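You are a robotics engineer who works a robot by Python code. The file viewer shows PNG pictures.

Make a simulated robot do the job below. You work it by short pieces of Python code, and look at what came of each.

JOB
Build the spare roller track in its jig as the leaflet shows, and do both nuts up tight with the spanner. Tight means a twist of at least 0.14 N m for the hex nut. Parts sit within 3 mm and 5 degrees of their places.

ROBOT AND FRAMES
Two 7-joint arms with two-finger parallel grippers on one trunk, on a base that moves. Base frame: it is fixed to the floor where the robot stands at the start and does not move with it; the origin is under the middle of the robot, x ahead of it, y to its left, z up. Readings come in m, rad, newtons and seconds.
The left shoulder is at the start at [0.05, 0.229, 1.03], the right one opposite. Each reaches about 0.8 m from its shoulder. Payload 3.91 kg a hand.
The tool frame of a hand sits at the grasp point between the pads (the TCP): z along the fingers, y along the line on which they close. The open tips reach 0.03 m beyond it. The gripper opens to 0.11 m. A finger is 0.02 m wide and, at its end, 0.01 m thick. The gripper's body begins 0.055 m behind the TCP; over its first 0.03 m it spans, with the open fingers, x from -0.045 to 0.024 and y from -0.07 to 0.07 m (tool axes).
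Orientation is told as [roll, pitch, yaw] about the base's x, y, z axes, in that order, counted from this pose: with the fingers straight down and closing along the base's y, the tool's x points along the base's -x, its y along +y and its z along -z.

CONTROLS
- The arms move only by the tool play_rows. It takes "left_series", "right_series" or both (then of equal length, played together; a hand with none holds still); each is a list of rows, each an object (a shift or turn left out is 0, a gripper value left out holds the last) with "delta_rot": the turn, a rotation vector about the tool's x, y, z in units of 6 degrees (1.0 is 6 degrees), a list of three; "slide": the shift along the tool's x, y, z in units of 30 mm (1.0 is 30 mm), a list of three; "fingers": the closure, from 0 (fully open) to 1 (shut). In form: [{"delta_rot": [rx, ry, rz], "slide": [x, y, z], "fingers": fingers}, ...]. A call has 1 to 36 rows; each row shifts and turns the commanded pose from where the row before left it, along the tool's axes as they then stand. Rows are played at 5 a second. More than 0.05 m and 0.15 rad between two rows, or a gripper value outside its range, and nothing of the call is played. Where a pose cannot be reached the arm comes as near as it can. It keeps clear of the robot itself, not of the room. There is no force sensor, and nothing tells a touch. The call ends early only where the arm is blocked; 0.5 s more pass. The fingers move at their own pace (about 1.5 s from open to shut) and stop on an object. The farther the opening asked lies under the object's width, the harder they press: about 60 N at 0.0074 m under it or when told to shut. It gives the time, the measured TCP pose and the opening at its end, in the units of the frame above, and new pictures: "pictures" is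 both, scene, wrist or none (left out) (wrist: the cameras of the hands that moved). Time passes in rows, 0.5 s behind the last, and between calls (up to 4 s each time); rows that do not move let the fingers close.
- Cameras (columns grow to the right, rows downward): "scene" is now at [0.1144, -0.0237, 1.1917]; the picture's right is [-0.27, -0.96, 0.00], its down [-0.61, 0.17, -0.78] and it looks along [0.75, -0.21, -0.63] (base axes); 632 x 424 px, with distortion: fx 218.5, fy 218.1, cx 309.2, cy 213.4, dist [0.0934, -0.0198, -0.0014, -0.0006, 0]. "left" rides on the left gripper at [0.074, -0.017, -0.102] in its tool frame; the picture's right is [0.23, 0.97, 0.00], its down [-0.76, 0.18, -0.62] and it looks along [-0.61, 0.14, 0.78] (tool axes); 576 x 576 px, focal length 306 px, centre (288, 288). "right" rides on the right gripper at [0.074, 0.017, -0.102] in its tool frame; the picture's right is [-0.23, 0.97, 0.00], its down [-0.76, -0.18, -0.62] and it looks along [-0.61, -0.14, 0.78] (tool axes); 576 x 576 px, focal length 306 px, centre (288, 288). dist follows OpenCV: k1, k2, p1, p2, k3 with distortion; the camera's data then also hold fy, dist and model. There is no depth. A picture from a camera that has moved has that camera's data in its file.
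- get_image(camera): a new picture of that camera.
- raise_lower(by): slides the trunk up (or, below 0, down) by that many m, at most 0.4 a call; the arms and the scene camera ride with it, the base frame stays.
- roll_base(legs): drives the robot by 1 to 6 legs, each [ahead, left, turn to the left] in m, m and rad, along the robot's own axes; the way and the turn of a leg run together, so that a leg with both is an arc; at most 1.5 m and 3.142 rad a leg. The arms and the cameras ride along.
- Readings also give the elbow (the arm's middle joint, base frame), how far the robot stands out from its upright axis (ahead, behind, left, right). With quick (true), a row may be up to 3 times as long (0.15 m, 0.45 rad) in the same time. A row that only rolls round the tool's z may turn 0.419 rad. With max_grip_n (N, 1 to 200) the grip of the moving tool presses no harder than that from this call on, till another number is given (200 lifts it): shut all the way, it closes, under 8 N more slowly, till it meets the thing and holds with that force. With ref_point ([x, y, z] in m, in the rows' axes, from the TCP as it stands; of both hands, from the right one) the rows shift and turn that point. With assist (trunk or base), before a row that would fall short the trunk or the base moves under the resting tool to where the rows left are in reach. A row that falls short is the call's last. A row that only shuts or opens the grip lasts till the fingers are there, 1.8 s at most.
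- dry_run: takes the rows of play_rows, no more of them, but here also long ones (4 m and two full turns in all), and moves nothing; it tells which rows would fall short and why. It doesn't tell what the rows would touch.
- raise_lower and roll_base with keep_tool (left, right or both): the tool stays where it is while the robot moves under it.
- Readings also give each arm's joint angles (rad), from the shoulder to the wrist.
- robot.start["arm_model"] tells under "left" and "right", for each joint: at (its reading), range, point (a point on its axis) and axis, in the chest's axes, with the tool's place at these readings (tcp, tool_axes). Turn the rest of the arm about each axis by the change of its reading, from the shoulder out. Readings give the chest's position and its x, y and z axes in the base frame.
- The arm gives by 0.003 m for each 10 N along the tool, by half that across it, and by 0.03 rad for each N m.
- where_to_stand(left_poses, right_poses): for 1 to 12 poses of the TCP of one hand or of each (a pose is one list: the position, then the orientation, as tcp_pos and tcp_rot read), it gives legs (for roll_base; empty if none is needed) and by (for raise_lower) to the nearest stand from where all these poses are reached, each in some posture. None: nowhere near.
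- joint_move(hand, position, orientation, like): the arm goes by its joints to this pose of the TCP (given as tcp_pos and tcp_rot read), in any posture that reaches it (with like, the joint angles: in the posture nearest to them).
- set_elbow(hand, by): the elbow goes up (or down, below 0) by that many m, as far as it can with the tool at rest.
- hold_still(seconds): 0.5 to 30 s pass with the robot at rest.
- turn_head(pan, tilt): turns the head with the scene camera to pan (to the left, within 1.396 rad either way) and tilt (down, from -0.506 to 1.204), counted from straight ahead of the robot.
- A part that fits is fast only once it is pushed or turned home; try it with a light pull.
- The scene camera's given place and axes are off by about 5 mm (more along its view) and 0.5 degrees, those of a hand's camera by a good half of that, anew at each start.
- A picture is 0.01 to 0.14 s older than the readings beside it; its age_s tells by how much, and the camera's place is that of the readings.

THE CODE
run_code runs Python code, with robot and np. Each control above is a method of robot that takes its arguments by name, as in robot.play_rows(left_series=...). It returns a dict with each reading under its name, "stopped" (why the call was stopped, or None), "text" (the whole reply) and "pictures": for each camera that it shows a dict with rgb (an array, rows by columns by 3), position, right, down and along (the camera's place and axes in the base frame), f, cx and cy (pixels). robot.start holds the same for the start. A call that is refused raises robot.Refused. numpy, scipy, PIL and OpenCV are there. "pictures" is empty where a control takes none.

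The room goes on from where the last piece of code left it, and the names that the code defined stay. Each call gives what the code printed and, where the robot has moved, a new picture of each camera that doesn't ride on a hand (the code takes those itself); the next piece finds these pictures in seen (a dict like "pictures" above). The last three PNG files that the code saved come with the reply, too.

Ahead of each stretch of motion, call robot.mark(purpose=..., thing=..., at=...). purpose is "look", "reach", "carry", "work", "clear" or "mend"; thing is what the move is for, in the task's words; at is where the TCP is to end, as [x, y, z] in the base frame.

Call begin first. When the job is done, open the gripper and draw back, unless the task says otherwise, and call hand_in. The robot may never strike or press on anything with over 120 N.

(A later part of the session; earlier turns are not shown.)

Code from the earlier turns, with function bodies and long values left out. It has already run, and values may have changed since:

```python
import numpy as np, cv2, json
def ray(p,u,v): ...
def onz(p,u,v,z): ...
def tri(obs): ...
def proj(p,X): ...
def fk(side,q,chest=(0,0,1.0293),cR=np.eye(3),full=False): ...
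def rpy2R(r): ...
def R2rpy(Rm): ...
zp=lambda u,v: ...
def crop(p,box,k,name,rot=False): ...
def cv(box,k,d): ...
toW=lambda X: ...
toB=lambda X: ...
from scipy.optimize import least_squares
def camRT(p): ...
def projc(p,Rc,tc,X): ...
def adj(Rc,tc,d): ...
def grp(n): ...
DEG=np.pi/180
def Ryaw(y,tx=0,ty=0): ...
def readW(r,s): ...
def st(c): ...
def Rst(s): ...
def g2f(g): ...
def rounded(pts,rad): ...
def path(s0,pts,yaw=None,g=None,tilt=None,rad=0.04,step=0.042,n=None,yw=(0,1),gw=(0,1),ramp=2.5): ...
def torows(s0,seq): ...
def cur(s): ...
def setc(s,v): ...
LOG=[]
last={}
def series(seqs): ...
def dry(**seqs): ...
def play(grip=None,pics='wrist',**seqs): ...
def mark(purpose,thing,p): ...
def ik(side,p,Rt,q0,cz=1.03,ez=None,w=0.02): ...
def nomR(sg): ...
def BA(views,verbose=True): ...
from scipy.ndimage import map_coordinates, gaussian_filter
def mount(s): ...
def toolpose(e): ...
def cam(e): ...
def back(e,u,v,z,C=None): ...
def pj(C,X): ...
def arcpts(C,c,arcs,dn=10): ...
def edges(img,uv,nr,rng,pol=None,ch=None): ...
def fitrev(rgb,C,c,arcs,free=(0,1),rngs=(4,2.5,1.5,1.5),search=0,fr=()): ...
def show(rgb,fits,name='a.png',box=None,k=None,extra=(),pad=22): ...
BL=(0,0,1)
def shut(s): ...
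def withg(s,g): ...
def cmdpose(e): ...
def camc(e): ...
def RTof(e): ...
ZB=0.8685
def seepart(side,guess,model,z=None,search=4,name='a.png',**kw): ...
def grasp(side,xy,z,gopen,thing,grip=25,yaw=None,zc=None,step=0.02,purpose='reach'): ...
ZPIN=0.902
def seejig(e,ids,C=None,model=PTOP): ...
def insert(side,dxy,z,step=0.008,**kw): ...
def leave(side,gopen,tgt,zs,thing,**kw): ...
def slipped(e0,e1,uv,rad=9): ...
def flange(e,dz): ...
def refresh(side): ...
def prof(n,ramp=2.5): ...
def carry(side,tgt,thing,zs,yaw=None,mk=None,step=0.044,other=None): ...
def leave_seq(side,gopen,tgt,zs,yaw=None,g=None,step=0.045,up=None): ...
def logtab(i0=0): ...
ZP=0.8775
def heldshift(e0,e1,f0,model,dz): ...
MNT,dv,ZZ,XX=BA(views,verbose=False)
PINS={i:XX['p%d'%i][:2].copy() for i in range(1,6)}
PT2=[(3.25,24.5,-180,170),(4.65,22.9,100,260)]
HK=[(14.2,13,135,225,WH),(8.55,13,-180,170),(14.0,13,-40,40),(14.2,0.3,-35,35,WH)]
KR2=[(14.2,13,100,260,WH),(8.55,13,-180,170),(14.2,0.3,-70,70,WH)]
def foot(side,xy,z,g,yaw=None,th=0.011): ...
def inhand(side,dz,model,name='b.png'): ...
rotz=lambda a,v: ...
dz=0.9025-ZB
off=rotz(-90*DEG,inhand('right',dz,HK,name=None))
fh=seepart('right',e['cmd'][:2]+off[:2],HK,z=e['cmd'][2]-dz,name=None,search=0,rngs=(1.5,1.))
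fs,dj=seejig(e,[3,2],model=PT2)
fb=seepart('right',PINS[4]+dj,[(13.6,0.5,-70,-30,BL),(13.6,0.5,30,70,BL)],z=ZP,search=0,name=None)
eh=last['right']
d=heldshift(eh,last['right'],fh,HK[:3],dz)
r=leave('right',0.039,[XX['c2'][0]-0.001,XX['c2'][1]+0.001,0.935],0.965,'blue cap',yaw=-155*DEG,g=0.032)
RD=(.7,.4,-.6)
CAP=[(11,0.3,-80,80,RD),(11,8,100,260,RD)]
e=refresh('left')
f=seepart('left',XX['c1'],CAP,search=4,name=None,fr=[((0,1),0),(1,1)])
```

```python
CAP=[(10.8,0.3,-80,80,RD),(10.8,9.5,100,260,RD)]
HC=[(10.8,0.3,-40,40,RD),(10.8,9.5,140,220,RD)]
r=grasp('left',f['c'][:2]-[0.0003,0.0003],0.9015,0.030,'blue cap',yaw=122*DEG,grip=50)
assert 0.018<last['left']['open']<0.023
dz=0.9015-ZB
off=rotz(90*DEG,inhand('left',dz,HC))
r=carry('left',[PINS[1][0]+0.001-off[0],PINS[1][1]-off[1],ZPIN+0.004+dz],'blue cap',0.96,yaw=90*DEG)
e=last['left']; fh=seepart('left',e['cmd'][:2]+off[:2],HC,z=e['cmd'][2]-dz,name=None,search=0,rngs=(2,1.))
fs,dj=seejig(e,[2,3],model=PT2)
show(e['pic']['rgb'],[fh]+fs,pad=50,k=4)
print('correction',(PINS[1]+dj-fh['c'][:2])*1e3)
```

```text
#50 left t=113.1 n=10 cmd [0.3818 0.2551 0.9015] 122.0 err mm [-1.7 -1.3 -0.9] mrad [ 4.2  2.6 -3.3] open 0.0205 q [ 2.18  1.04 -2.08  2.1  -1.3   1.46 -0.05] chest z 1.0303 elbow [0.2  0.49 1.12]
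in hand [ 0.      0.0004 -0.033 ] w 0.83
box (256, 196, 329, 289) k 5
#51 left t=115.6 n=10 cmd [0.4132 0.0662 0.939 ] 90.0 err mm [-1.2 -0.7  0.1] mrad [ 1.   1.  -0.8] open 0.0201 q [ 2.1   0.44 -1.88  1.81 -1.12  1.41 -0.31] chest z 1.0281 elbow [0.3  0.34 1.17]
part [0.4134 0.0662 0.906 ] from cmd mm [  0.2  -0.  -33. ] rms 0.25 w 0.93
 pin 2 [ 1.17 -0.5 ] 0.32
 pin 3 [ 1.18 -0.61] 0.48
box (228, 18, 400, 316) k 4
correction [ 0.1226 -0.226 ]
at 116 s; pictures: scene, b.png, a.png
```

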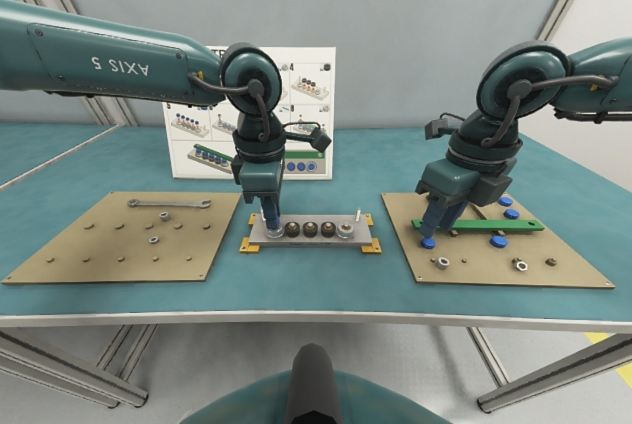

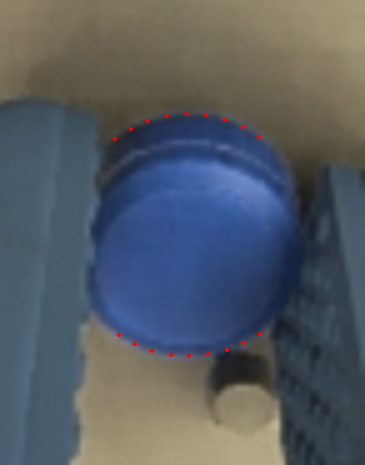

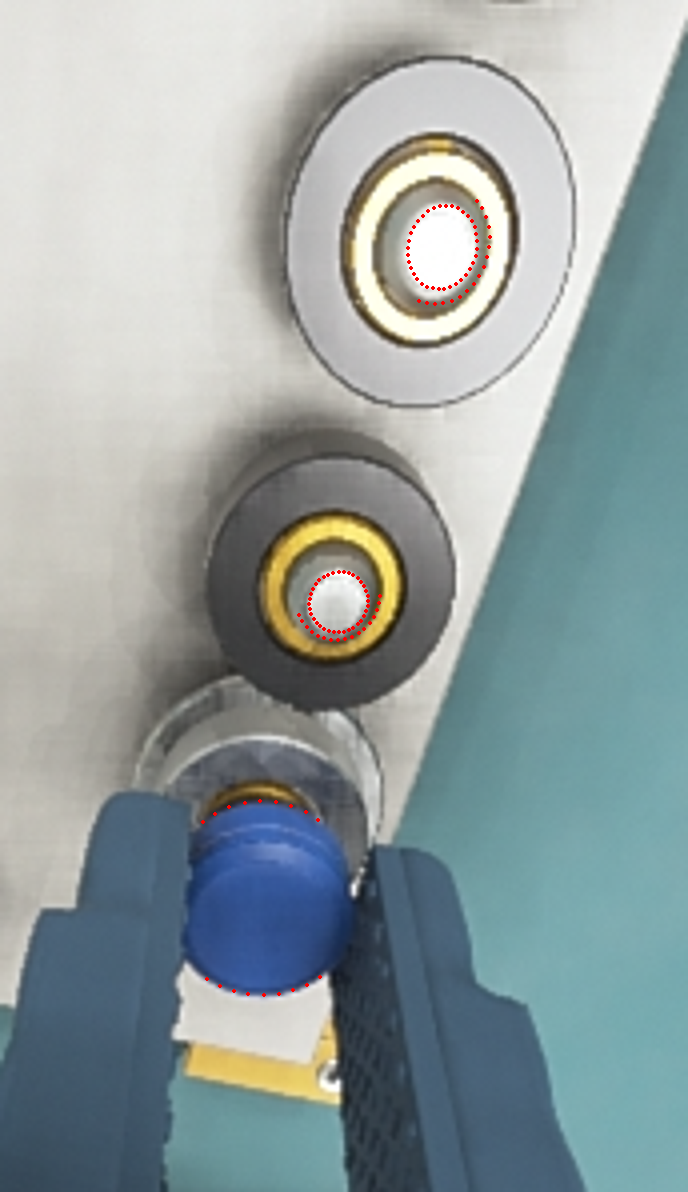

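```python
JA=np.arctan2(PINS[1][0]-PINS[5][0],PINS[1][1]-PINS[5][1]); JU=np.array([np.cos(JA),-np.sin(JA),0]); JV=np.array([np.sin(JA),np.cos(JA),0]); JO=np.array([*np.mean(list(PINS.values()),0),0]); print(JA,JO,(XX['Pnl']-JO)@JU,(XX['Pfl']-JO)@JU,(XX['Pnl']-JO)@JV,(XX['Pnr']-JO)@JV,(XX['t1']-JO)@JU,(XX['t1']-JO)@JV,(XX['t2']-JO)@JU,(XX['t2']-JO)@JV)
JD=dict(near=-0.0203,far=0.0553)
def visible(C,P,side,g):
    uv=pj(C,P); ok=(uv[:,0]>6)&(uv[:,0]<570)&(uv[:,1]>6)&(uv[:,1]<205)
    return ok
def fitpts(rgb,C,P,Q,pol,free=(0,1,2),rngs=(4,2.5,1.5,1.5),grpi=None,x0=None):
    img=gaussian_filter(rgb.astype(float),(.5,.5,0)); x=np.zeros(3) if x0 is None else np.array(x0,float)
    for rng in rngs:
        uv=pj(C,P+x); nr=pj(C,Q+x)-uv; nr/=np.linalg.norm(nr,axis=1)[:,None]; d,pk=edges(img,uv,nr,rng,pol); tg=uv+d[:,None]*nr; w=np.clip(pk/25,0,1)
        def ap(y): z=x.copy(); z[list(free)]+=y*1e-3; return z
        s=least_squares(lambda y:w*((pj(C,P+ap(y))-tg)*nr).sum(1),np.zeros(len(free)),loss='cauchy',f_scale=.3); x=ap(s.x)
    return dict(d=x,uv=pj(C,P+x),res=s.fun,rms=float(np.median(np.abs(s.fun))),w=w)
def jigpose(e,rollers=(),C=None,vmax=205,verbose=True):
    C=C or camc(e); P=[];Q=[];pol=[];G=[]
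    for k,(u,sg) in enumerate(((JD['near'],-1),(JD['far'],1))):
        p=JO+u*JU+np.arange(-0.085,0.0851,0.003)[:,None]*JV+[0,0,ZP]; P.append(p); Q.append(p+sg*1e-4*JU); pol+=[(-1,0,0)]*len(p); G+=[k]*len(p)
    for i in rollers:
        p,q,_=arcpts(C,np.array([*PINS[i],ZP]),[(14.2,17,100,260),(14.2,17,-80,80)] ); P.append(p);Q.append(q); pol+=[(0,0,0)]*len(p); G+=[10+i]*len(p)
    P,Q,pol,G=np.vstack(P),np.vstack(Q),np.array(pol),np.array(G); uv=pj(C,P); ok=(uv[:,0]>6)&(uv[:,0]<570)&(uv[:,1]>6)&(uv[:,1]<vmax)
    f=fitpts(e['pic']['rgb'],C,P[ok],Q[ok],pol[ok],free=(0,1,2) if rollers else (0,2))
    if verbose: print('hand minus cmd by jig, mm',np.round(-f['d']*1e3,2),'rms',round(f['rms'],2),{int(g):round(float(np.median(f['res'][G[ok]==g])),2) for g in set(G[ok])})
    return f
for i in (2,3,4,7,8,11,14,17,18,23,24,29,30,33,34,38,39,42,43,46,47,51):
    print(i,LOG[i]['side'][0],round(LOG[i]['cmd'][2],4),'read',np.round((toolpose(LOG[i])[1]-LOG[i]['cmd'][:3])*1e3,1),end=' '); jigpose(LOG[i])
f=jigpose(LOG[51],(2,3)); show(LOG[51]['pic']['rgb'],[f],k=3)
```

```text
0.01841696618693586 [ 0.411  -0.0004  0.    ] -0.02134586993662617 0.05362454236069808 0.11451508983625812 -0.1147396829534031 0.03821870914090355 0.09437534192356482 0.0386003436498276 -0.09476199806990745
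2 l 0.955 read [-1.4  0.4 -0.4] hand minus cmd by jig, mm [ 0.79 -0.    0.29] rms 0.06 {0: 0.0, 1: -0.02}
3 l 0.9451 read [-1.2  0.5 -0.6] hand minus cmd by jig, mm [ 0.2  -0.    0.36] rms 0.07 {0: -0.0, 1: 0.02}
4 l 0.9162 read [-1.  -0.3  1.5] hand minus cmd by jig, mm [ 0.84 -0.    1.81] rms 0.08 {0: -0.0, 1: 0.01}
7 l 0.9455 read [-0.5 -0.  -0.7] hand minus cmd by jig, mm [ 0.48 -0.    0.06] rms 0.07 {0: -0.01, 1: 0.01}
8 l 0.9158 read [-0.3 -0.1  1.7] hand minus cmd by jig, mm [ 0.9  -0.    2.31] rms 0.09 {0: 0.01, 1: -0.01}
11 l 0.9447 read [ 0.3 -2.7 -0. ] hand minus cmd by jig, mm [ 1.8  -0.    0.43] rms 0.07 {0: 0.01, 1: 0.01}
14 l 0.9151 read [ 0.1 -1.   1.8] hand minus cmd by jig, mm [ 1.03 -0.    2.13] rms 0.05 {0: 0.02, 1: 0.01}
17 l 0.9447 read [-1.3  0.3  0.5] hand minus cmd by jig, mm [-0.44 -0.    0.37] rms 0.04 {0: -0.0, 1: -0.01}
18 l 0.9162 read [-1.9  0.1  0.7] hand minus cmd by jig, mm [-0.56 -0.    0.68] rms 0.05 {0: 0.01, 1: -0.02}
23 r 0.9457 read [ 1.2 -0.3  1.1] hand minus cmd by jig, mm [ 2.51 -0.    0.35] rms 0.03 {0: -0.0, 1: -0.01}
24 r 0.9162 read [ 1.4 -0.6  1.3] hand minus cmd by jig, mm [ 2.4  -0.    0.94] rms 0.06 {0: 0.01, 1: -0.0}
29 l 0.9407 read [-1.6 -0.3 -0.2] hand minus cmd by jig, mm [ 0.22 -0.    0.47] rms 0.07 {0: -0.02, 1: 0.02}
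30 l 0.9155 read [-1.2 -0.8  1.6] hand minus cmd by jig, mm [ 0.46 -0.    1.74] rms 0.11 {0: 0.01, 1: 0.0}
33 l 0.941 read [-1.3  0.3  0.1] hand minus cmd by jig, mm [ 0.54 -0.   -0.45] rms 0.07 {0: -0.06, 1: -0.0}
34 l 0.9163 read [-1.1 -0.4  1.6] hand minus cmd by jig, mm [ 1.39 -0.   -1.86] rms 0.04 {1: 0.02}
38 r 0.94 read [ 1.1 -1.7  1.6] hand minus cmd by jig, mm [ 3.17 -0.    0.69] rms 0.05 {0: 0.0, 1: 0.0}
39 r 0.9155 read [ 1.5 -1.1  0.4] hand minus cmd by jig, mm [ 1.39 -0.    7.09] rms 0.08 {0: 0.0, 1: 0.01}
42 r 0.941 read [ 2.  -0.1  0.6] hand minus cmd by jig, mm [ 3.   -0.    0.36] rms 0.08 {0: 0.0, 1: -0.02}
43 r 0.9165 read [ 1.4 -0.5  2.8] hand minus cmd by jig, mm [20.87 -0.   91.5 ] rms 0.02 {0: -0.0, 1: 0.0}
46 r 0.94 read [ 0.2 -0.9 -0.2] hand minus cmd by jig, mm [ 2.78 -0.   -0.02] rms 0.04 {0: 0.01, 1: -0.01}
47 r 0.915 read [ 1.6 -0.5  1.9] hand minus cmd by jig, mm [ 3.27 -0.    1.89] rms 0.07 {0: -0.0, 1: -0.02}
51 l 0.939 read [-1.5 -0.5  0.2] hand minus cmd by jig, mm [-0.12 -0.    0.56] rms 0.07 {0: -0.01, 1: -0.02}
hand minus cmd by jig, mm [-0.16 -0.38  0.59] rms 0.2 {0: -0.07, 1: -0.01, 12: 0.02, 13: -0.05}
box (174, -12, 426, 227) k 3
at 116 s; pictures: a.png
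```

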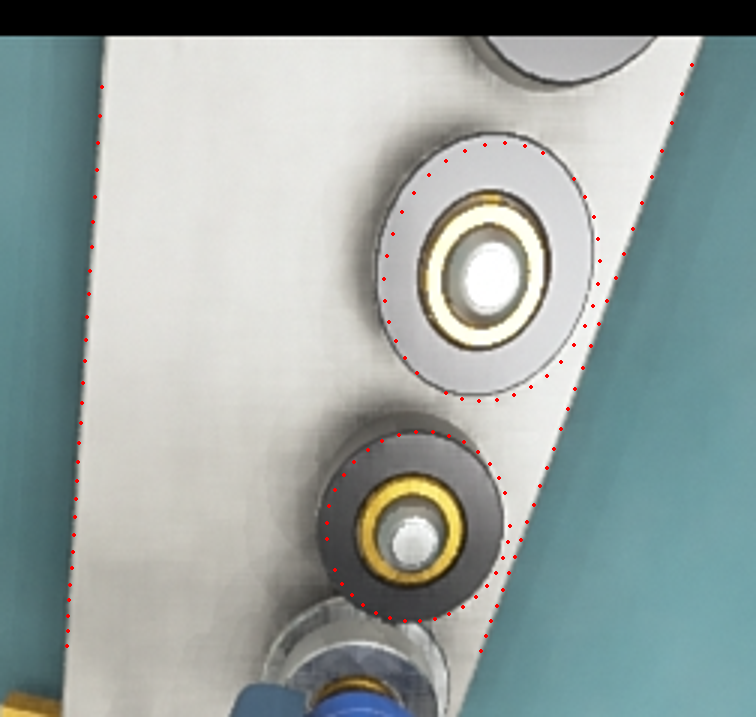

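```python
JD=dict(near=-0.0214,far=0.0542)
eh=last['left']; jigpose(eh)
mark('work','blue cap',[*cur('left')[:2],0.9285])
r=insert('left',[0.0001,-0.0001],0.9283,step=0.004)
e=last['left']; d=heldshift(eh,e,fh,HC,dz); jigpose(e); seejig(e,[2,3],model=PT2)
crop(e['pic'],(190,110,410,320),5,'b.png')
```

```text
hand minus cmd by jig, mm [-1.22 -0.    0.57] rms 0.07 {0: -0.01, 1: -0.02}
#52 left t=116.7 n=5 cmd [0.4133 0.0661 0.9283] 90.0 err mm [-2.  -0.3  1. ] mrad [ 1.  -0.  -0.8] open 0.0201 q [ 2.08  0.44 -1.89  1.82 -1.14  1.39 -0.3 ] chest z 1.0282 elbow [0.3  0.34 1.16]
shift in hand mm [-0.1  0.2  0. ] w 0.75
hand minus cmd by jig, mm [-1.25 -0.    1.7 ] rms 0.08 {0: 0.03, 1: 0.01}
 pin 2 [ 1.51 -0.64] 0.33
 pin 3 [ 1.34 -0.22] 0.41
at 117 s; pictures: scene, b.png
```

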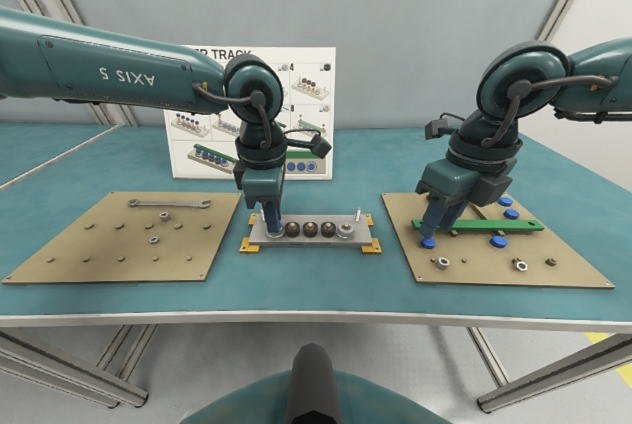

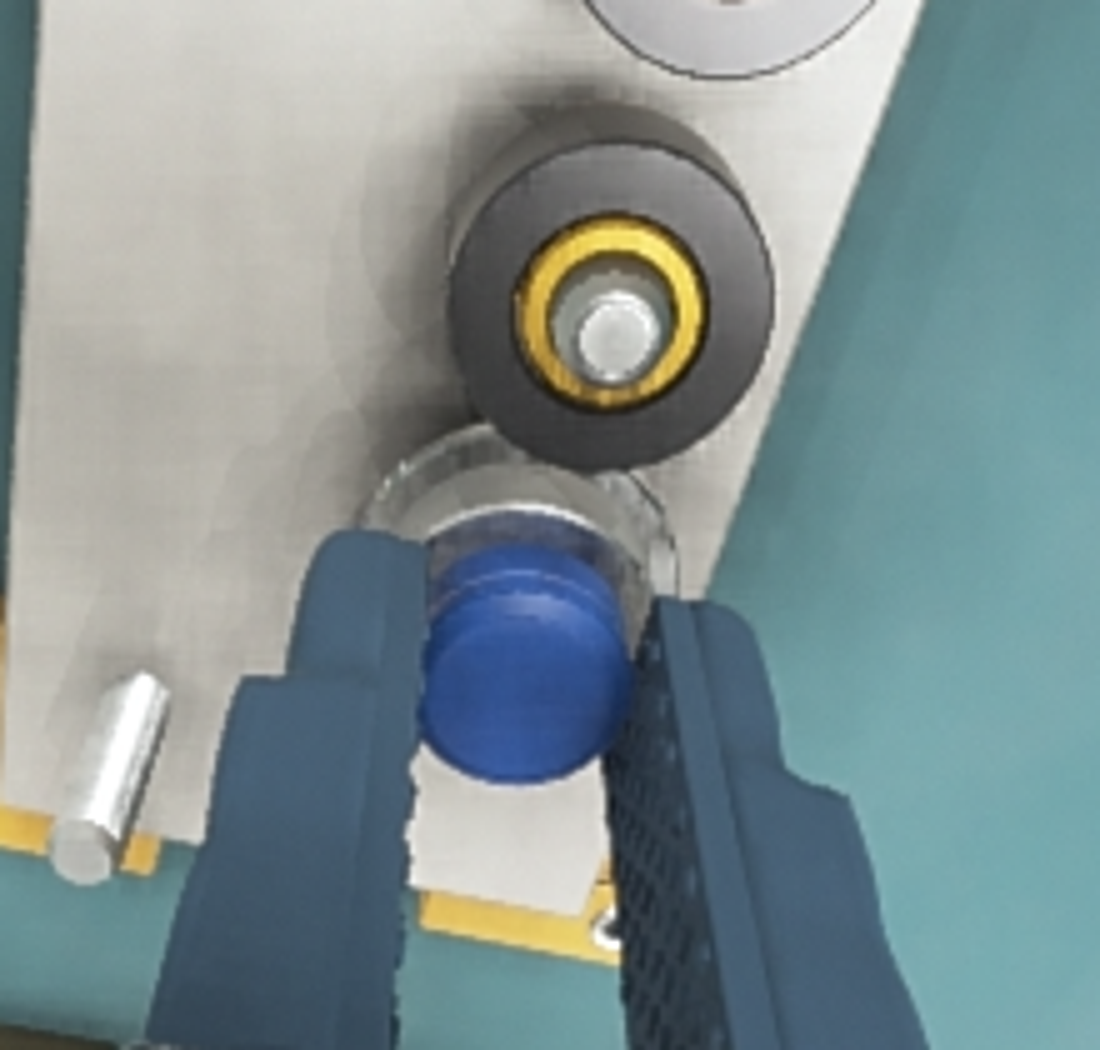

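```python
r=play(left=path(cur('left'),[[*cur('left')[:2],0.9243]],step=0.0015,ramp=1))
e=last['left']; d=heldshift(eh,e,fh,HC,dz); f=jigpose(e); print('true z',e['cmd'][2]-f['d'][2]-0.0004); seejig(e,[2,3],model=PT2)
crop(e['pic'],(190,110,410,320),5,'b.png')
```

```text
#53 left t=117.6 n=4 cmd [0.4133 0.0661 0.9243] 90.0 err mm [-2.  -0.3  5. ] mrad [ 1.  -2.   2.2] open 0.0201 q [ 2.08  0.44 -1.89  1.82 -1.14  1.39 -0.3 ] chest z 1.0282 elbow [0.3  0.34 1.16]
shift in hand mm [-0.1  0.2  0. ] w 0.76
hand minus cmd by jig, mm [-1.37 -0.    5.81] rms 0.07 {0: -0.03, 1: 0.01}
true z 0.9297113612318517
 pin 2 [ 2.23 -1.89] 0.33
 pin 3 [ 2.13 -0.26] 0.39
at 118 s; pictures: scene, b.png
```

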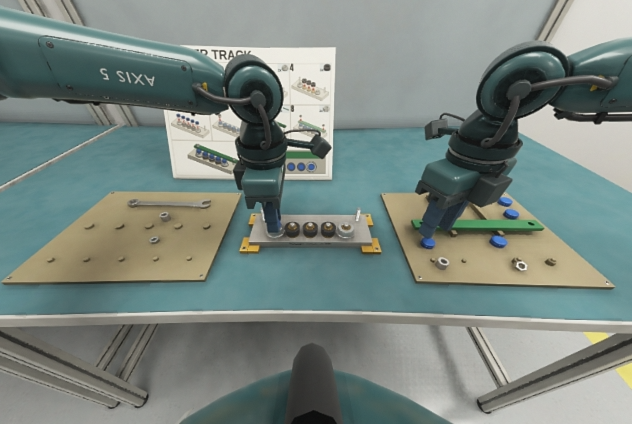

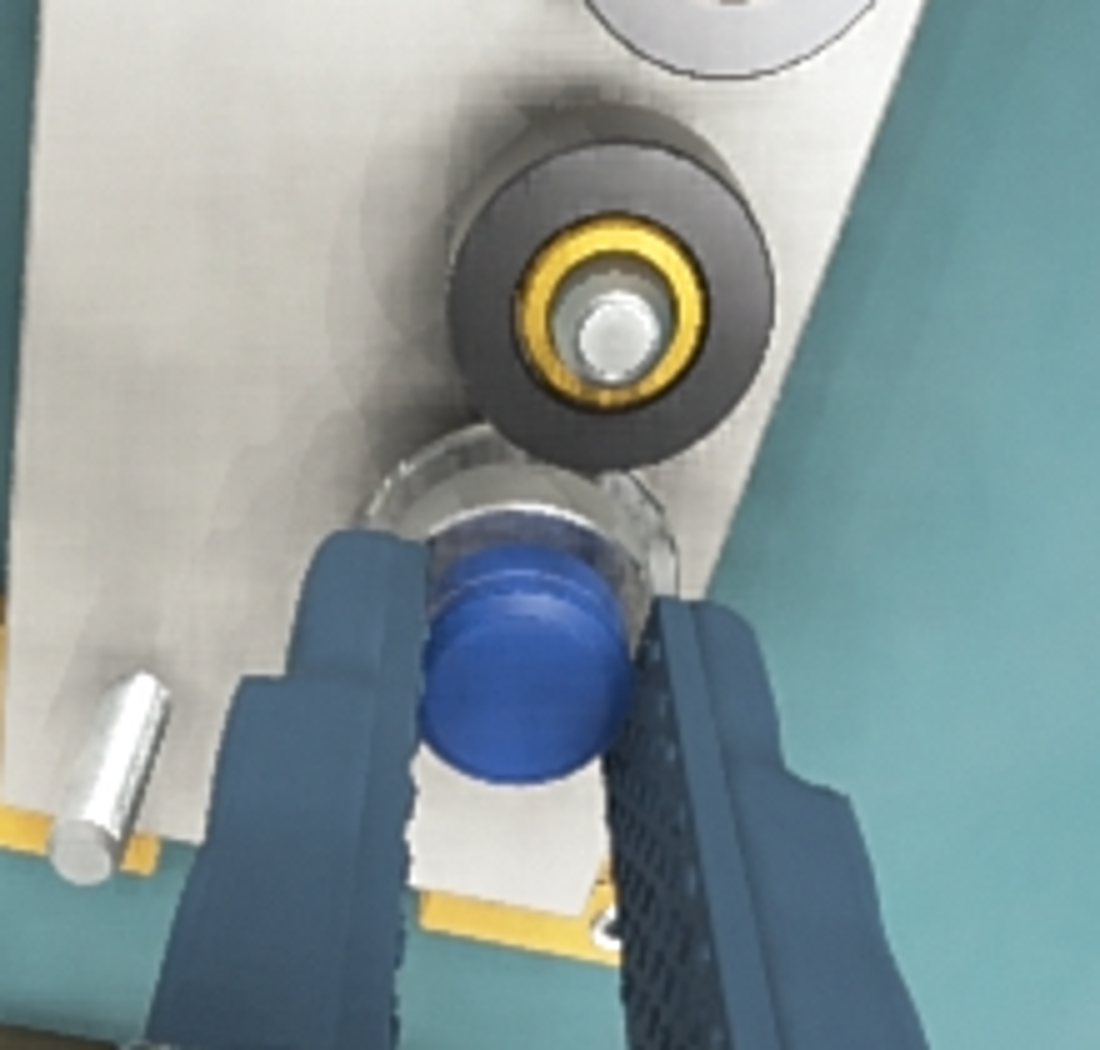

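```python
r=play(left=path(cur('left'),[[*cur('left')[:2],0.9308]],step=0.003,ramp=1.5))
e=last['left']; d=heldshift(eh,e,fh,HC,dz); f=jigpose(e); print('true z',e['cmd'][2]-f['d'][2]-0.0004); seejig(e,[2,3],model=PT2)
crop(e['pic'],(190,110,410,320),5,'b.png')
def imshift(e0,e1,box):
    a=cv2.cvtColor(e0['pic']['rgb'][box[1]:box[3],box[0]:box[2]],cv2.COLOR_RGB2GRAY).astype(np.float32); b=cv2.cvtColor(e1['pic']['rgb'][box[1]:box[3],box[0]:box[2]],cv2.COLOR_RGB2GRAY).astype(np.float32)
    W=np.eye(2,3,dtype=np.float32); cc,W=cv2.findTransformECC(a,b,W,cv2.MOTION_TRANSLATION,(3,100,1e-6),None,3); return np.round(W[:,2],2),round(cc,3)
for bx in ((195,235,228,295),(275,125,350,200),(265,198,320,216)): print(bx,imshift(LOG[52],LOG[53],bx),imshift(LOG[53],e,bx))
```

```text
#54 left t=118.5 n=4 cmd [0.4133 0.0661 0.9308] 90.0 err mm [-1.6 -0.1 -1. ] mrad [1.  2.  3.2] open 0.0201 q [ 2.08  0.44 -1.88  1.81 -1.14  1.4  -0.3 ] chest z 1.0279 elbow [0.3  0.34 1.16]
shift in hand mm [-0.1  0.2  0. ] w 0.83
hand minus cmd by jig, mm [-0.87 -0.   -0.27] rms 0.09 {0: -0.01, 1: 0.01}
true z 0.9301299448475119
 pin 2 [ 0.69 -0.25] 0.4
 pin 3 [ 0.94 -0.74] 0.55
(195, 235, 228, 295) (array([ 0.01, -0.04], dtype=float32), 0.997) (array([ 0.56, -0.69], dtype=float32), 0.992)
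(275, 125, 350, 200) (array([ 0.05, -0.01], dtype=float32), 0.999) (array([ 0.83, -0.73], dtype=float32), 0.995)
(265, 198, 320, 216) (array([0.12, 0.02], dtype=float32), 0.996) (array([ 0.49, -0.87], dtype=float32), 0.92)
at 119 s; pictures: scene, b.png
```

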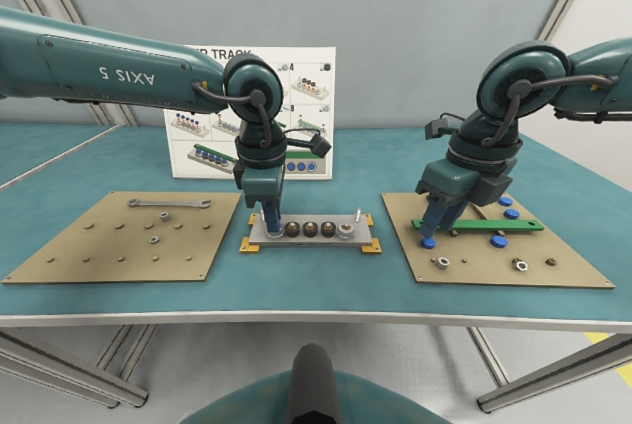

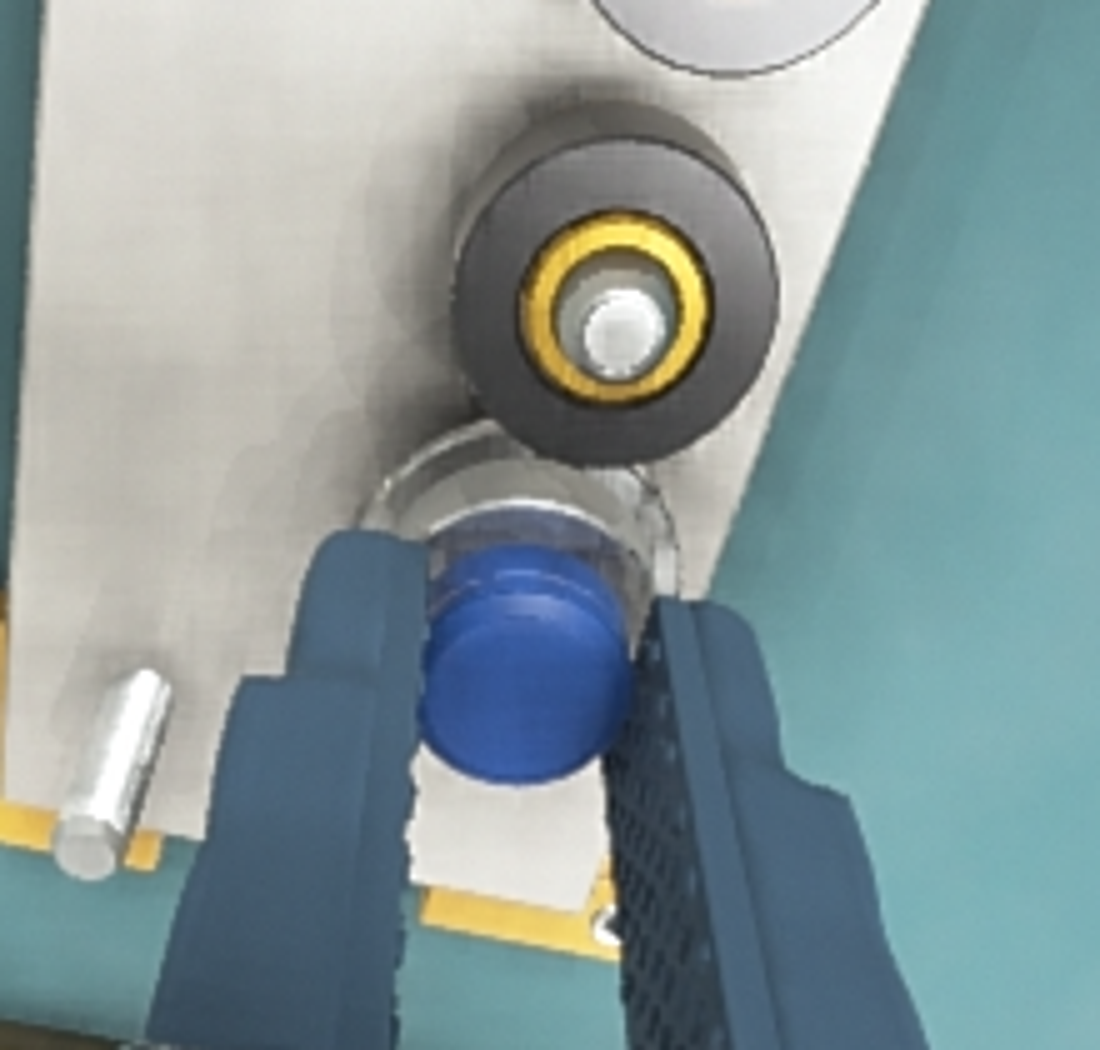

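```python
r=play(left=path(cur('left'),[[*cur('left')[:2],0.9323]],step=0.001,ramp=1))
e=last['left']; d=heldshift(eh,e,fh,HC,dz); f=jigpose(e); print('true z',e['cmd'][2]-f['d'][2]-0.0004); seejig(e,[2,3],model=PT2)
crop(e['pic'],(190,110,410,320),5,'b.png')
for bx in ((195,235,228,295),(275,125,350,200),(265,198,320,216),(270,278,318,300)): print(bx,imshift(LOG[53],LOG[54],bx),imshift(LOG[53],e,bx))
```

```text
#55 left t=119.2 n=2 cmd [0.4133 0.0661 0.9323] 90.0 err mm [-2.  -0.  -2.5] mrad [-1.   3.   3.2] open 0.0201 q [ 2.08  0.44 -1.88  1.82 -1.14  1.4  -0.3 ] chest z 1.028 elbow [0.3  0.34 1.16]
shift in hand mm [-0.2  0.2  0. ] w 0.82
hand minus cmd by jig, mm [-0.96 -0.   -1.7 ] rms 0.13 {0: -0.01, 1: -0.02}
true z 0.9301959796884163
 pin 2 [0.48 0.18] 0.34
 pin 3 [ 0.49 -0.45] 0.52
(195, 235, 228, 295) (array([ 0.56, -0.69], dtype=float32), 0.992) (array([ 0.63, -0.47], dtype=float32), 0.944)
(275, 125, 350, 200) (array([ 0.83, -0.73], dtype=float32), 0.995) (array([ 0.57, -0.81], dtype=float32), 0.995)
(265, 198, 320, 216) (array([ 0.49, -0.87], dtype=float32), 0.92) (array([ 0.5 , -0.89], dtype=float32), 0.92)
(270, 278, 318, 300) (array([ 0.06, -0.78], dtype=float32), 0.995) (array([-0.01, -0.77], dtype=float32), 0.995)
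at 119 s; pictures: scene, b.png
```

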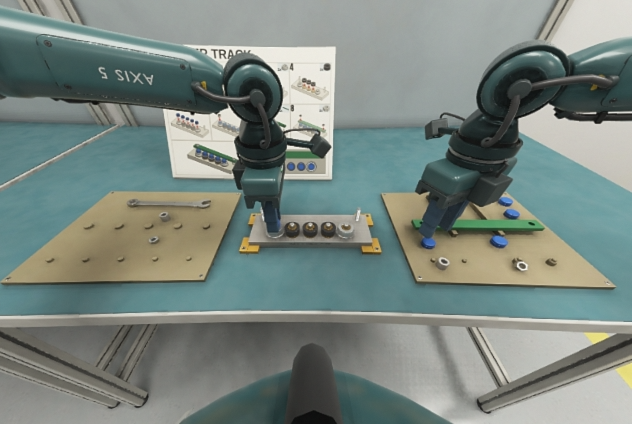

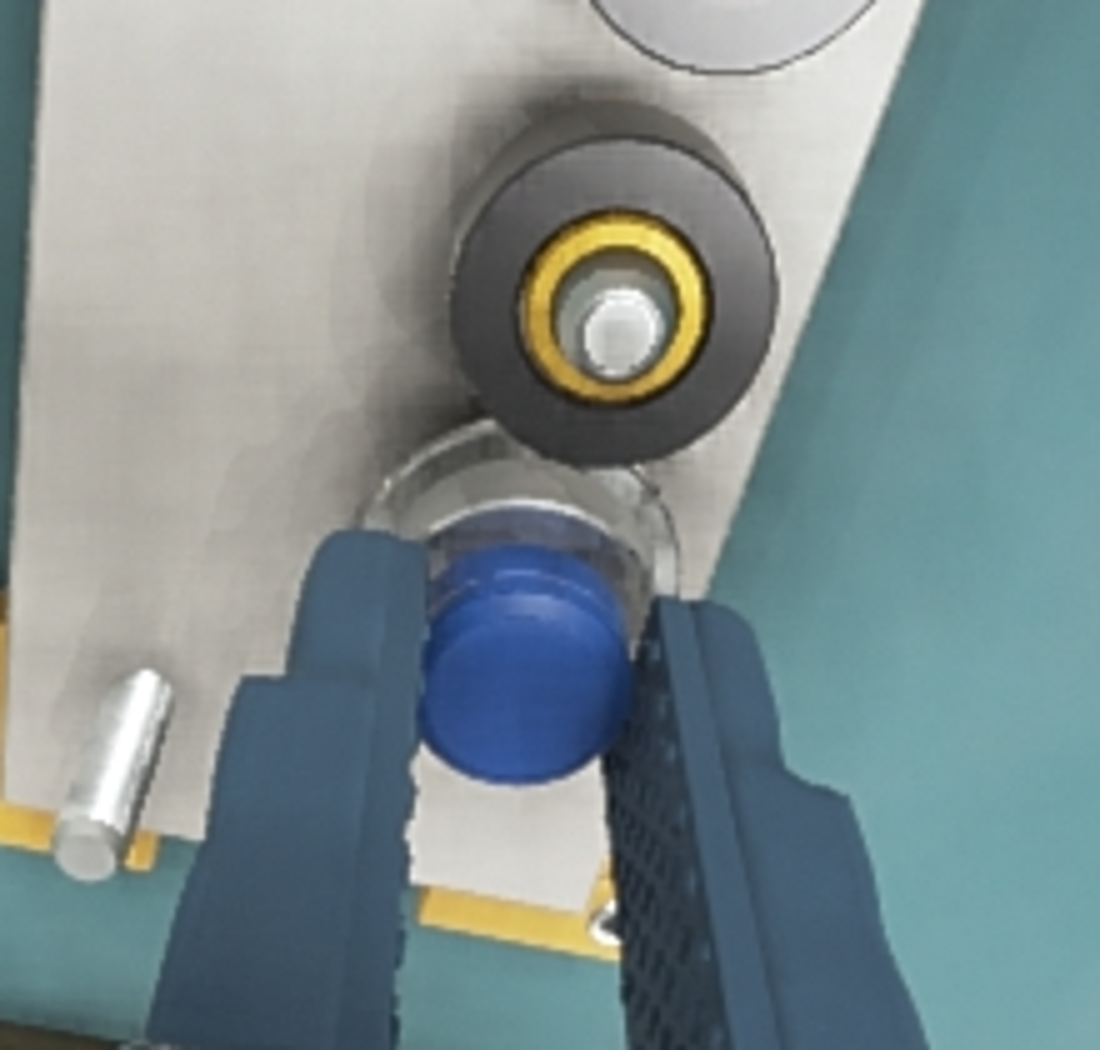

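```python
r=leave('left',0.031,[XX['s1'][0]+0.002,XX['s1'][1]+0.001,0.938],0.968,'spacer',g=0.027)
crop(last['left']['pic'],(150,100,450,340),4,'c.png')
e=refresh('right')
f=seepart('right',XX['c2'],CAP,search=4,name=None)
r=grasp('right',f['c'][:2],0.9015,0.030,'blue cap',grip=50)
assert 0.018<last['right']['open']<0.023
dz=0.9015-ZB
off=rotz(-90*DEG,inhand('right',dz,HC,name=None))
r=carry('right',[PINS[2][0]-0.0016-off[0],PINS[2][1]+0.0007-off[1],ZPIN+0.005+dz],'blue cap',0.962,yaw=-90*DEG)
e=last['right']; fh=seepart('right',e['cmd'][:2]+off[:2],HC,z=e['cmd'][2]-dz,name=None,search=0,rngs=(2,1.))
fj=jigpose(e)
fc=seepart('right',PINS[1]+[-0.0016,0.0007],CAP,z=0.8962,search=2,name=None)
fs,dj=seejig(e,[3,4],model=PT2)
show(e['pic']['rgb'],[fh,fc,fj]+fs,pad=30,k=4)
print('correction by cap 1',(PINS[2]+fc['c'][:2]-PINS[1]-fh['c'][:2])*1e3,'by pins',(PINS[2]+dj-fh['c'][:2])*1e3,'x by edges',(PINS[2][0]+fj['d'][0]-fh['c'][0])*1e3)
```

```text
#56 left t=121.9 n=11 cmd [0.4662 0.2976 0.938 ] 90.0 err mm [-1.5  0.5 -0.8] mrad [-4.  -0.   0.2] open 0.0273 q [ 2.12  0.96 -2.    1.7  -1.26  1.57 -0.89] chest z 1.0278 elbow [0.22 0.47 1.12]
#57 right rest err mm [0.8 0.7 1.6] [ 4.1  2.9 -4. ] age 0.022 0.042
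part [ 0.3887 -0.2147  0.8685] from cmd mm [  0.9  -0.6 -66.5] rms 0.08 w 0.81
#58 right t=123.2 n=3 cmd [ 0.3887 -0.2147  0.9015] -155.0 err mm [ 0.1  0.3 -0.2] mrad [ 2.7 -1.  -1.7] open 0.0204 q [ 2.22  0.89 -2.13  2.07 -1.24  1.36  0.6 ] chest z 1.0297 elbow [ 0.22 -0.46  1.15]
in hand [ 0.0009  0.0001 -0.033 ] w 0.61
#59 right t=126.5 n=14 cmd [0.4096 0.0329 0.94  ] -90.0 err mm [-1.2  0.2  0.9] mrad [-3.  -4.  -1.2] open 0.0204 q [ 2.03  0.14 -1.79  1.58 -1.12  1.44 -0.21] chest z 1.0293 elbow [ 0.33 -0.26  1.16]
part [0.4099 0.0335 0.907 ] from cmd mm [  0.3   0.6 -33. ] rms 0.1 w 0.68
hand minus cmd by jig, mm [ 1.77 -0.    0.74] rms 0.09 {0: 0.02, 1: -0.02}
part [0.4109 0.0666 0.8962] from cmd mm [  1.2  33.6 -43.8] rms 0.11 w 0.93
 pin 3 [-1.25  0.32] 0.18
box (195, 56, 416, 317) k 4
correction by cap 1 [ 0.0984 -0.3816] by pins [ 0.3212 -0.1318] x by edges -0.1978056049841137
at 126 s; pictures: scene, c.png, a.png
```

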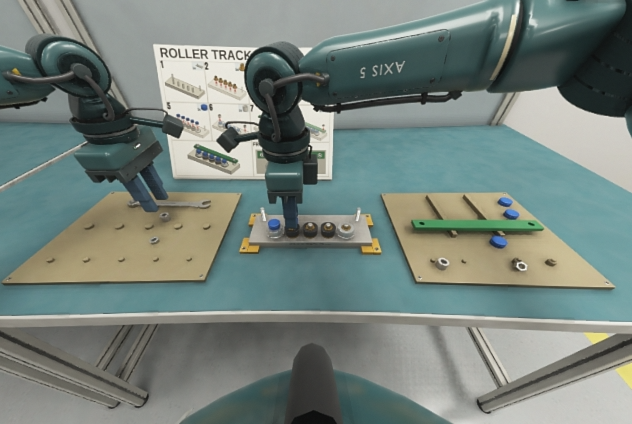

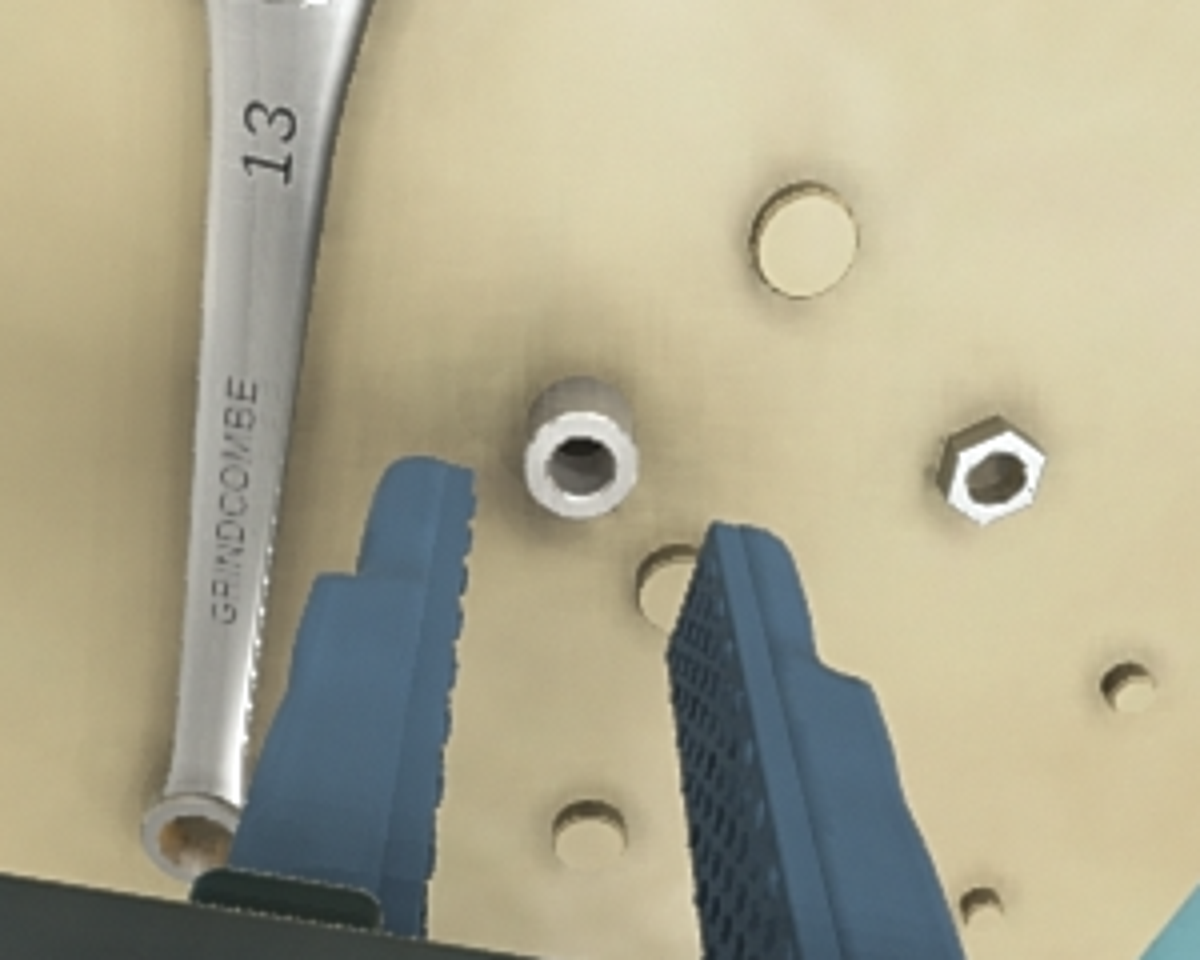

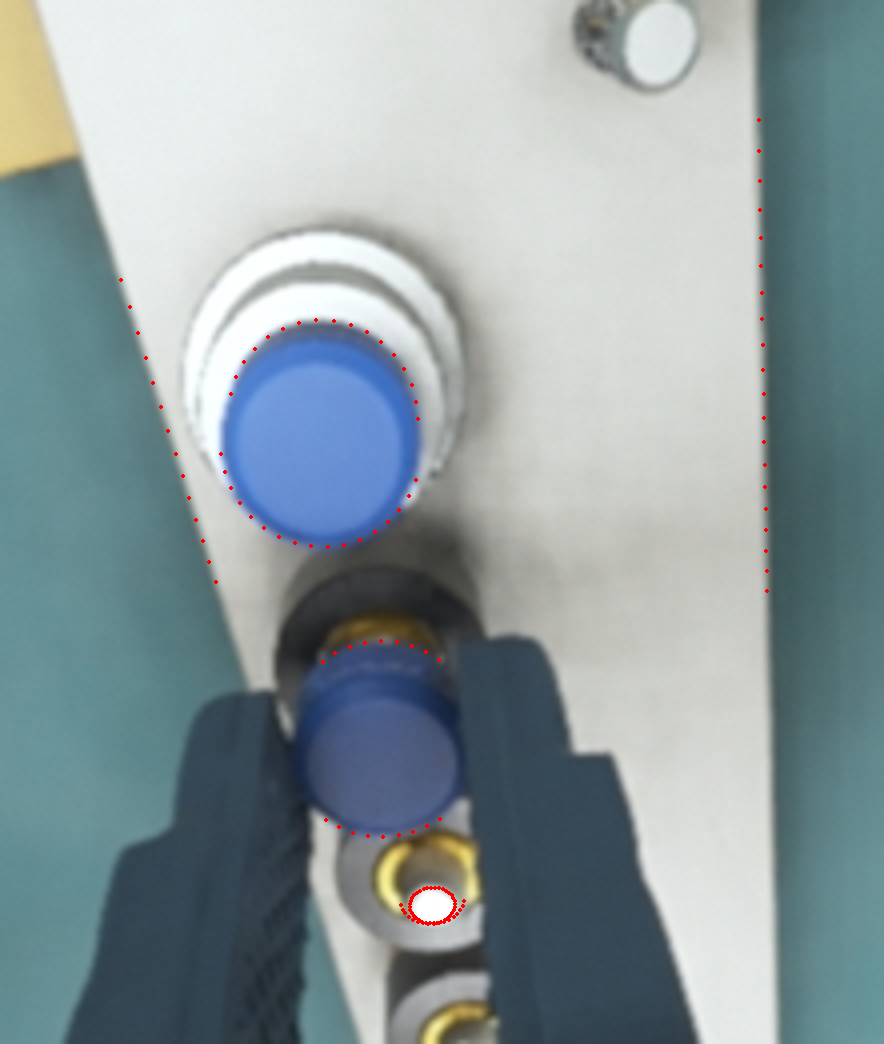

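```python
def snap(side,dxy,zseat):
    c0=cur(side); x,y=c0[0]+dxy[0],c0[1]+dxy[1]
    sl=path(c0,[[x,y,c0[2]-0.0015],[x,y,zseat-0.0048]],rad=0.0007,step=0.004,ramp=1.5); sl+=[sl[-1]]*2
    sl+=path(sl[-1],[[x,y,zseat+0.0024]],step=0.003,ramp=1.5)
    mark('work','blue cap',[x,y,zseat]); return play(**{side:sl})
def capcheck(side,eh,fh,zh):
    e=last[side]; d=heldshift(eh,e,fh,HC,dz); f=jigpose(e); zt=e['cmd'][2]-f['d'][2]-0.0005; print('true z',round(zt,4),'lag',round((e['cmd'][2]-zt)*1e3,2))
    crop(e['pic'],(180,110,400,320),4,'b.png')
    return np.abs(d).max()<0.8 and abs(zt-0.9301)<0.0009 and e['cmd'][2]-zt>0.0011
eh=last['right']
r=snap('right',[0.0001,-0.0002],0.9297)
assert capcheck('right',eh,fh,0.0007)
r=leave('right',0.031,[XX['c3'][0]-0.001,XX['c3'][1]+0.001,0.935],0.968,'blue cap',yaw=-15*DEG,g=0.031)
f=seepart('right',XX['c3'],CAP,search=4,name=None)
show(last['right']['pic']['rgb'],[f],extra=foot('right',f['c'],0.878,0.029),pad=70,k=4)
```

```text
#60 right t=129.0 n=12 cmd [0.4097 0.0327 0.9321] -90.0 err mm [ 1.   1.3 -1. ] mrad [ 4.  -1.  -5.2] open 0.0204 q [ 2.03  0.14 -1.81  1.6  -1.12  1.4  -0.21] chest z 1.03 elbow [ 0.33 -0.26  1.16]
shift in hand mm [ 1.  -0.9  0. ] w 0.36
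hand minus cmd by jig, mm [ 2.27 -0.   -1.11] rms 0.06 {0: 0.0, 1: -0.03}
true z 0.9305 lag 1.61
Traceback (most recent call last):
  File "code65", line 13, in <module>
    assert capcheck('right',eh,fh,0.0007)
           ~~~~~~~~^^^^^^^^^^^^^^^^^^^^^^
AssertionError
at 129 s; pictures: scene, b.png
```

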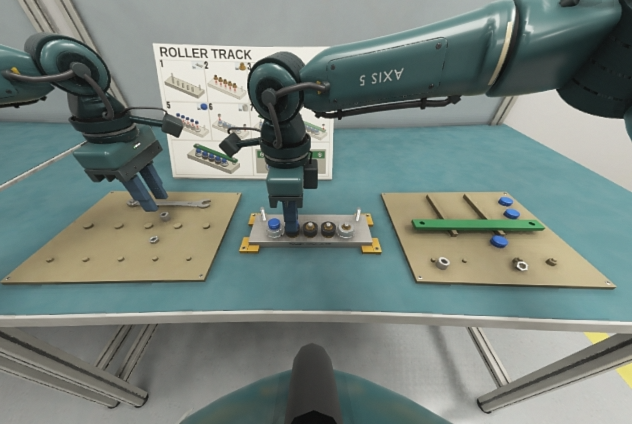

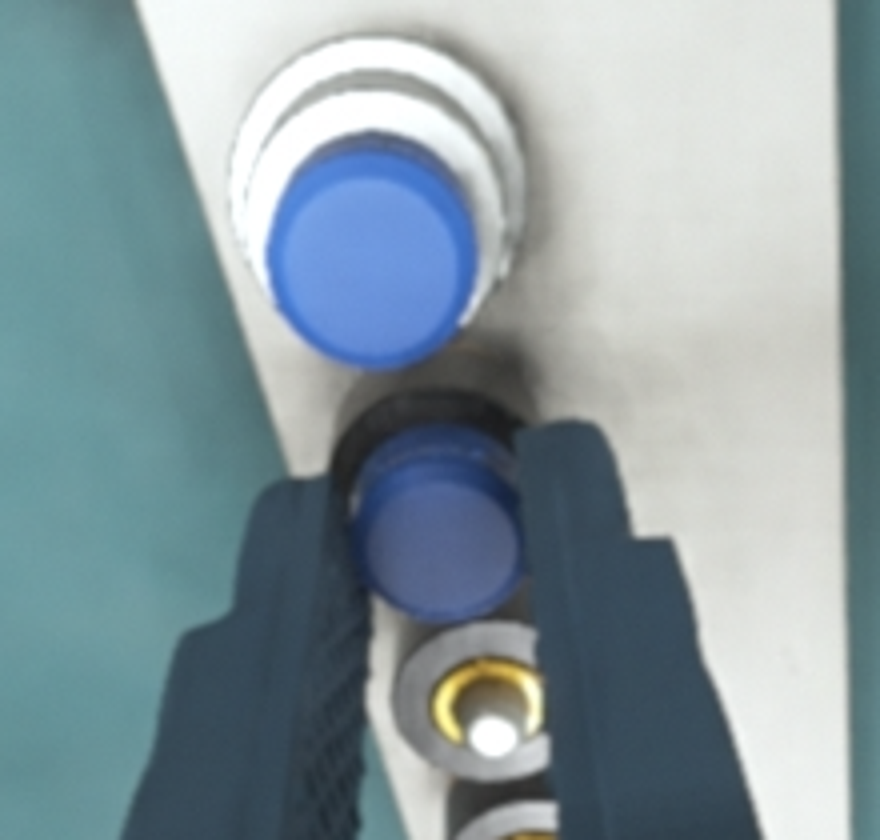

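```python
def capcheck(side,eh):
    e=last[side]; d,cc=imshift(eh,e,(272,222,310,258)); f=jigpose(e); zt=e['cmd'][2]-f['d'][2]-0.0005; print('cap image shift px',d,cc,'true z',round(zt,4),'lag',round((e['cmd'][2]-zt)*1e3,2))
    crop(e['pic'],(180,110,400,320),4,'b.png')
    return np.abs(d).max()<1.0 and abs(zt-0.9302)<0.0009 and e['cmd'][2]-zt>0.0011
assert capcheck('right',eh)
r=leave('right',0.031,[XX['c3'][0]-0.001,XX['c3'][1]+0.001,0.935],0.968,'blue cap',yaw=-15*DEG,g=0.031)
f=seepart('right',XX['c3'],CAP,search=4,name=None)
show(last['right']['pic']['rgb'],[f],extra=foot('right',f['c'],0.878,0.029),pad=70,k=4)
```

```text
hand minus cmd by jig, mm [ 2.27 -0.   -1.11] rms 0.06 {0: 0.0, 1: -0.03}
cap image shift px [-0.11  0.05] 0.954 true z 0.9305 lag 1.61
#61 right t=133.0 n=17 cmd [ 0.3914 -0.3349  0.935 ] -15.0 err mm [-0.3  0.5  0.7] mrad [ 2.6 -1.7  1.8] open 0.0311 q [ 2.    1.25 -1.76  1.98 -1.36  1.72 -2.15] chest z 1.0307 elbow [ 0.16 -0.52  1.08]
part [ 0.3918 -0.3361  0.8685] from cmd mm [  0.4  -1.2 -66.5] rms 0.13 w 0.93
box (169, 120, 406, 312) k 4
at 133 s; pictures: scene, b.png, a.png
```

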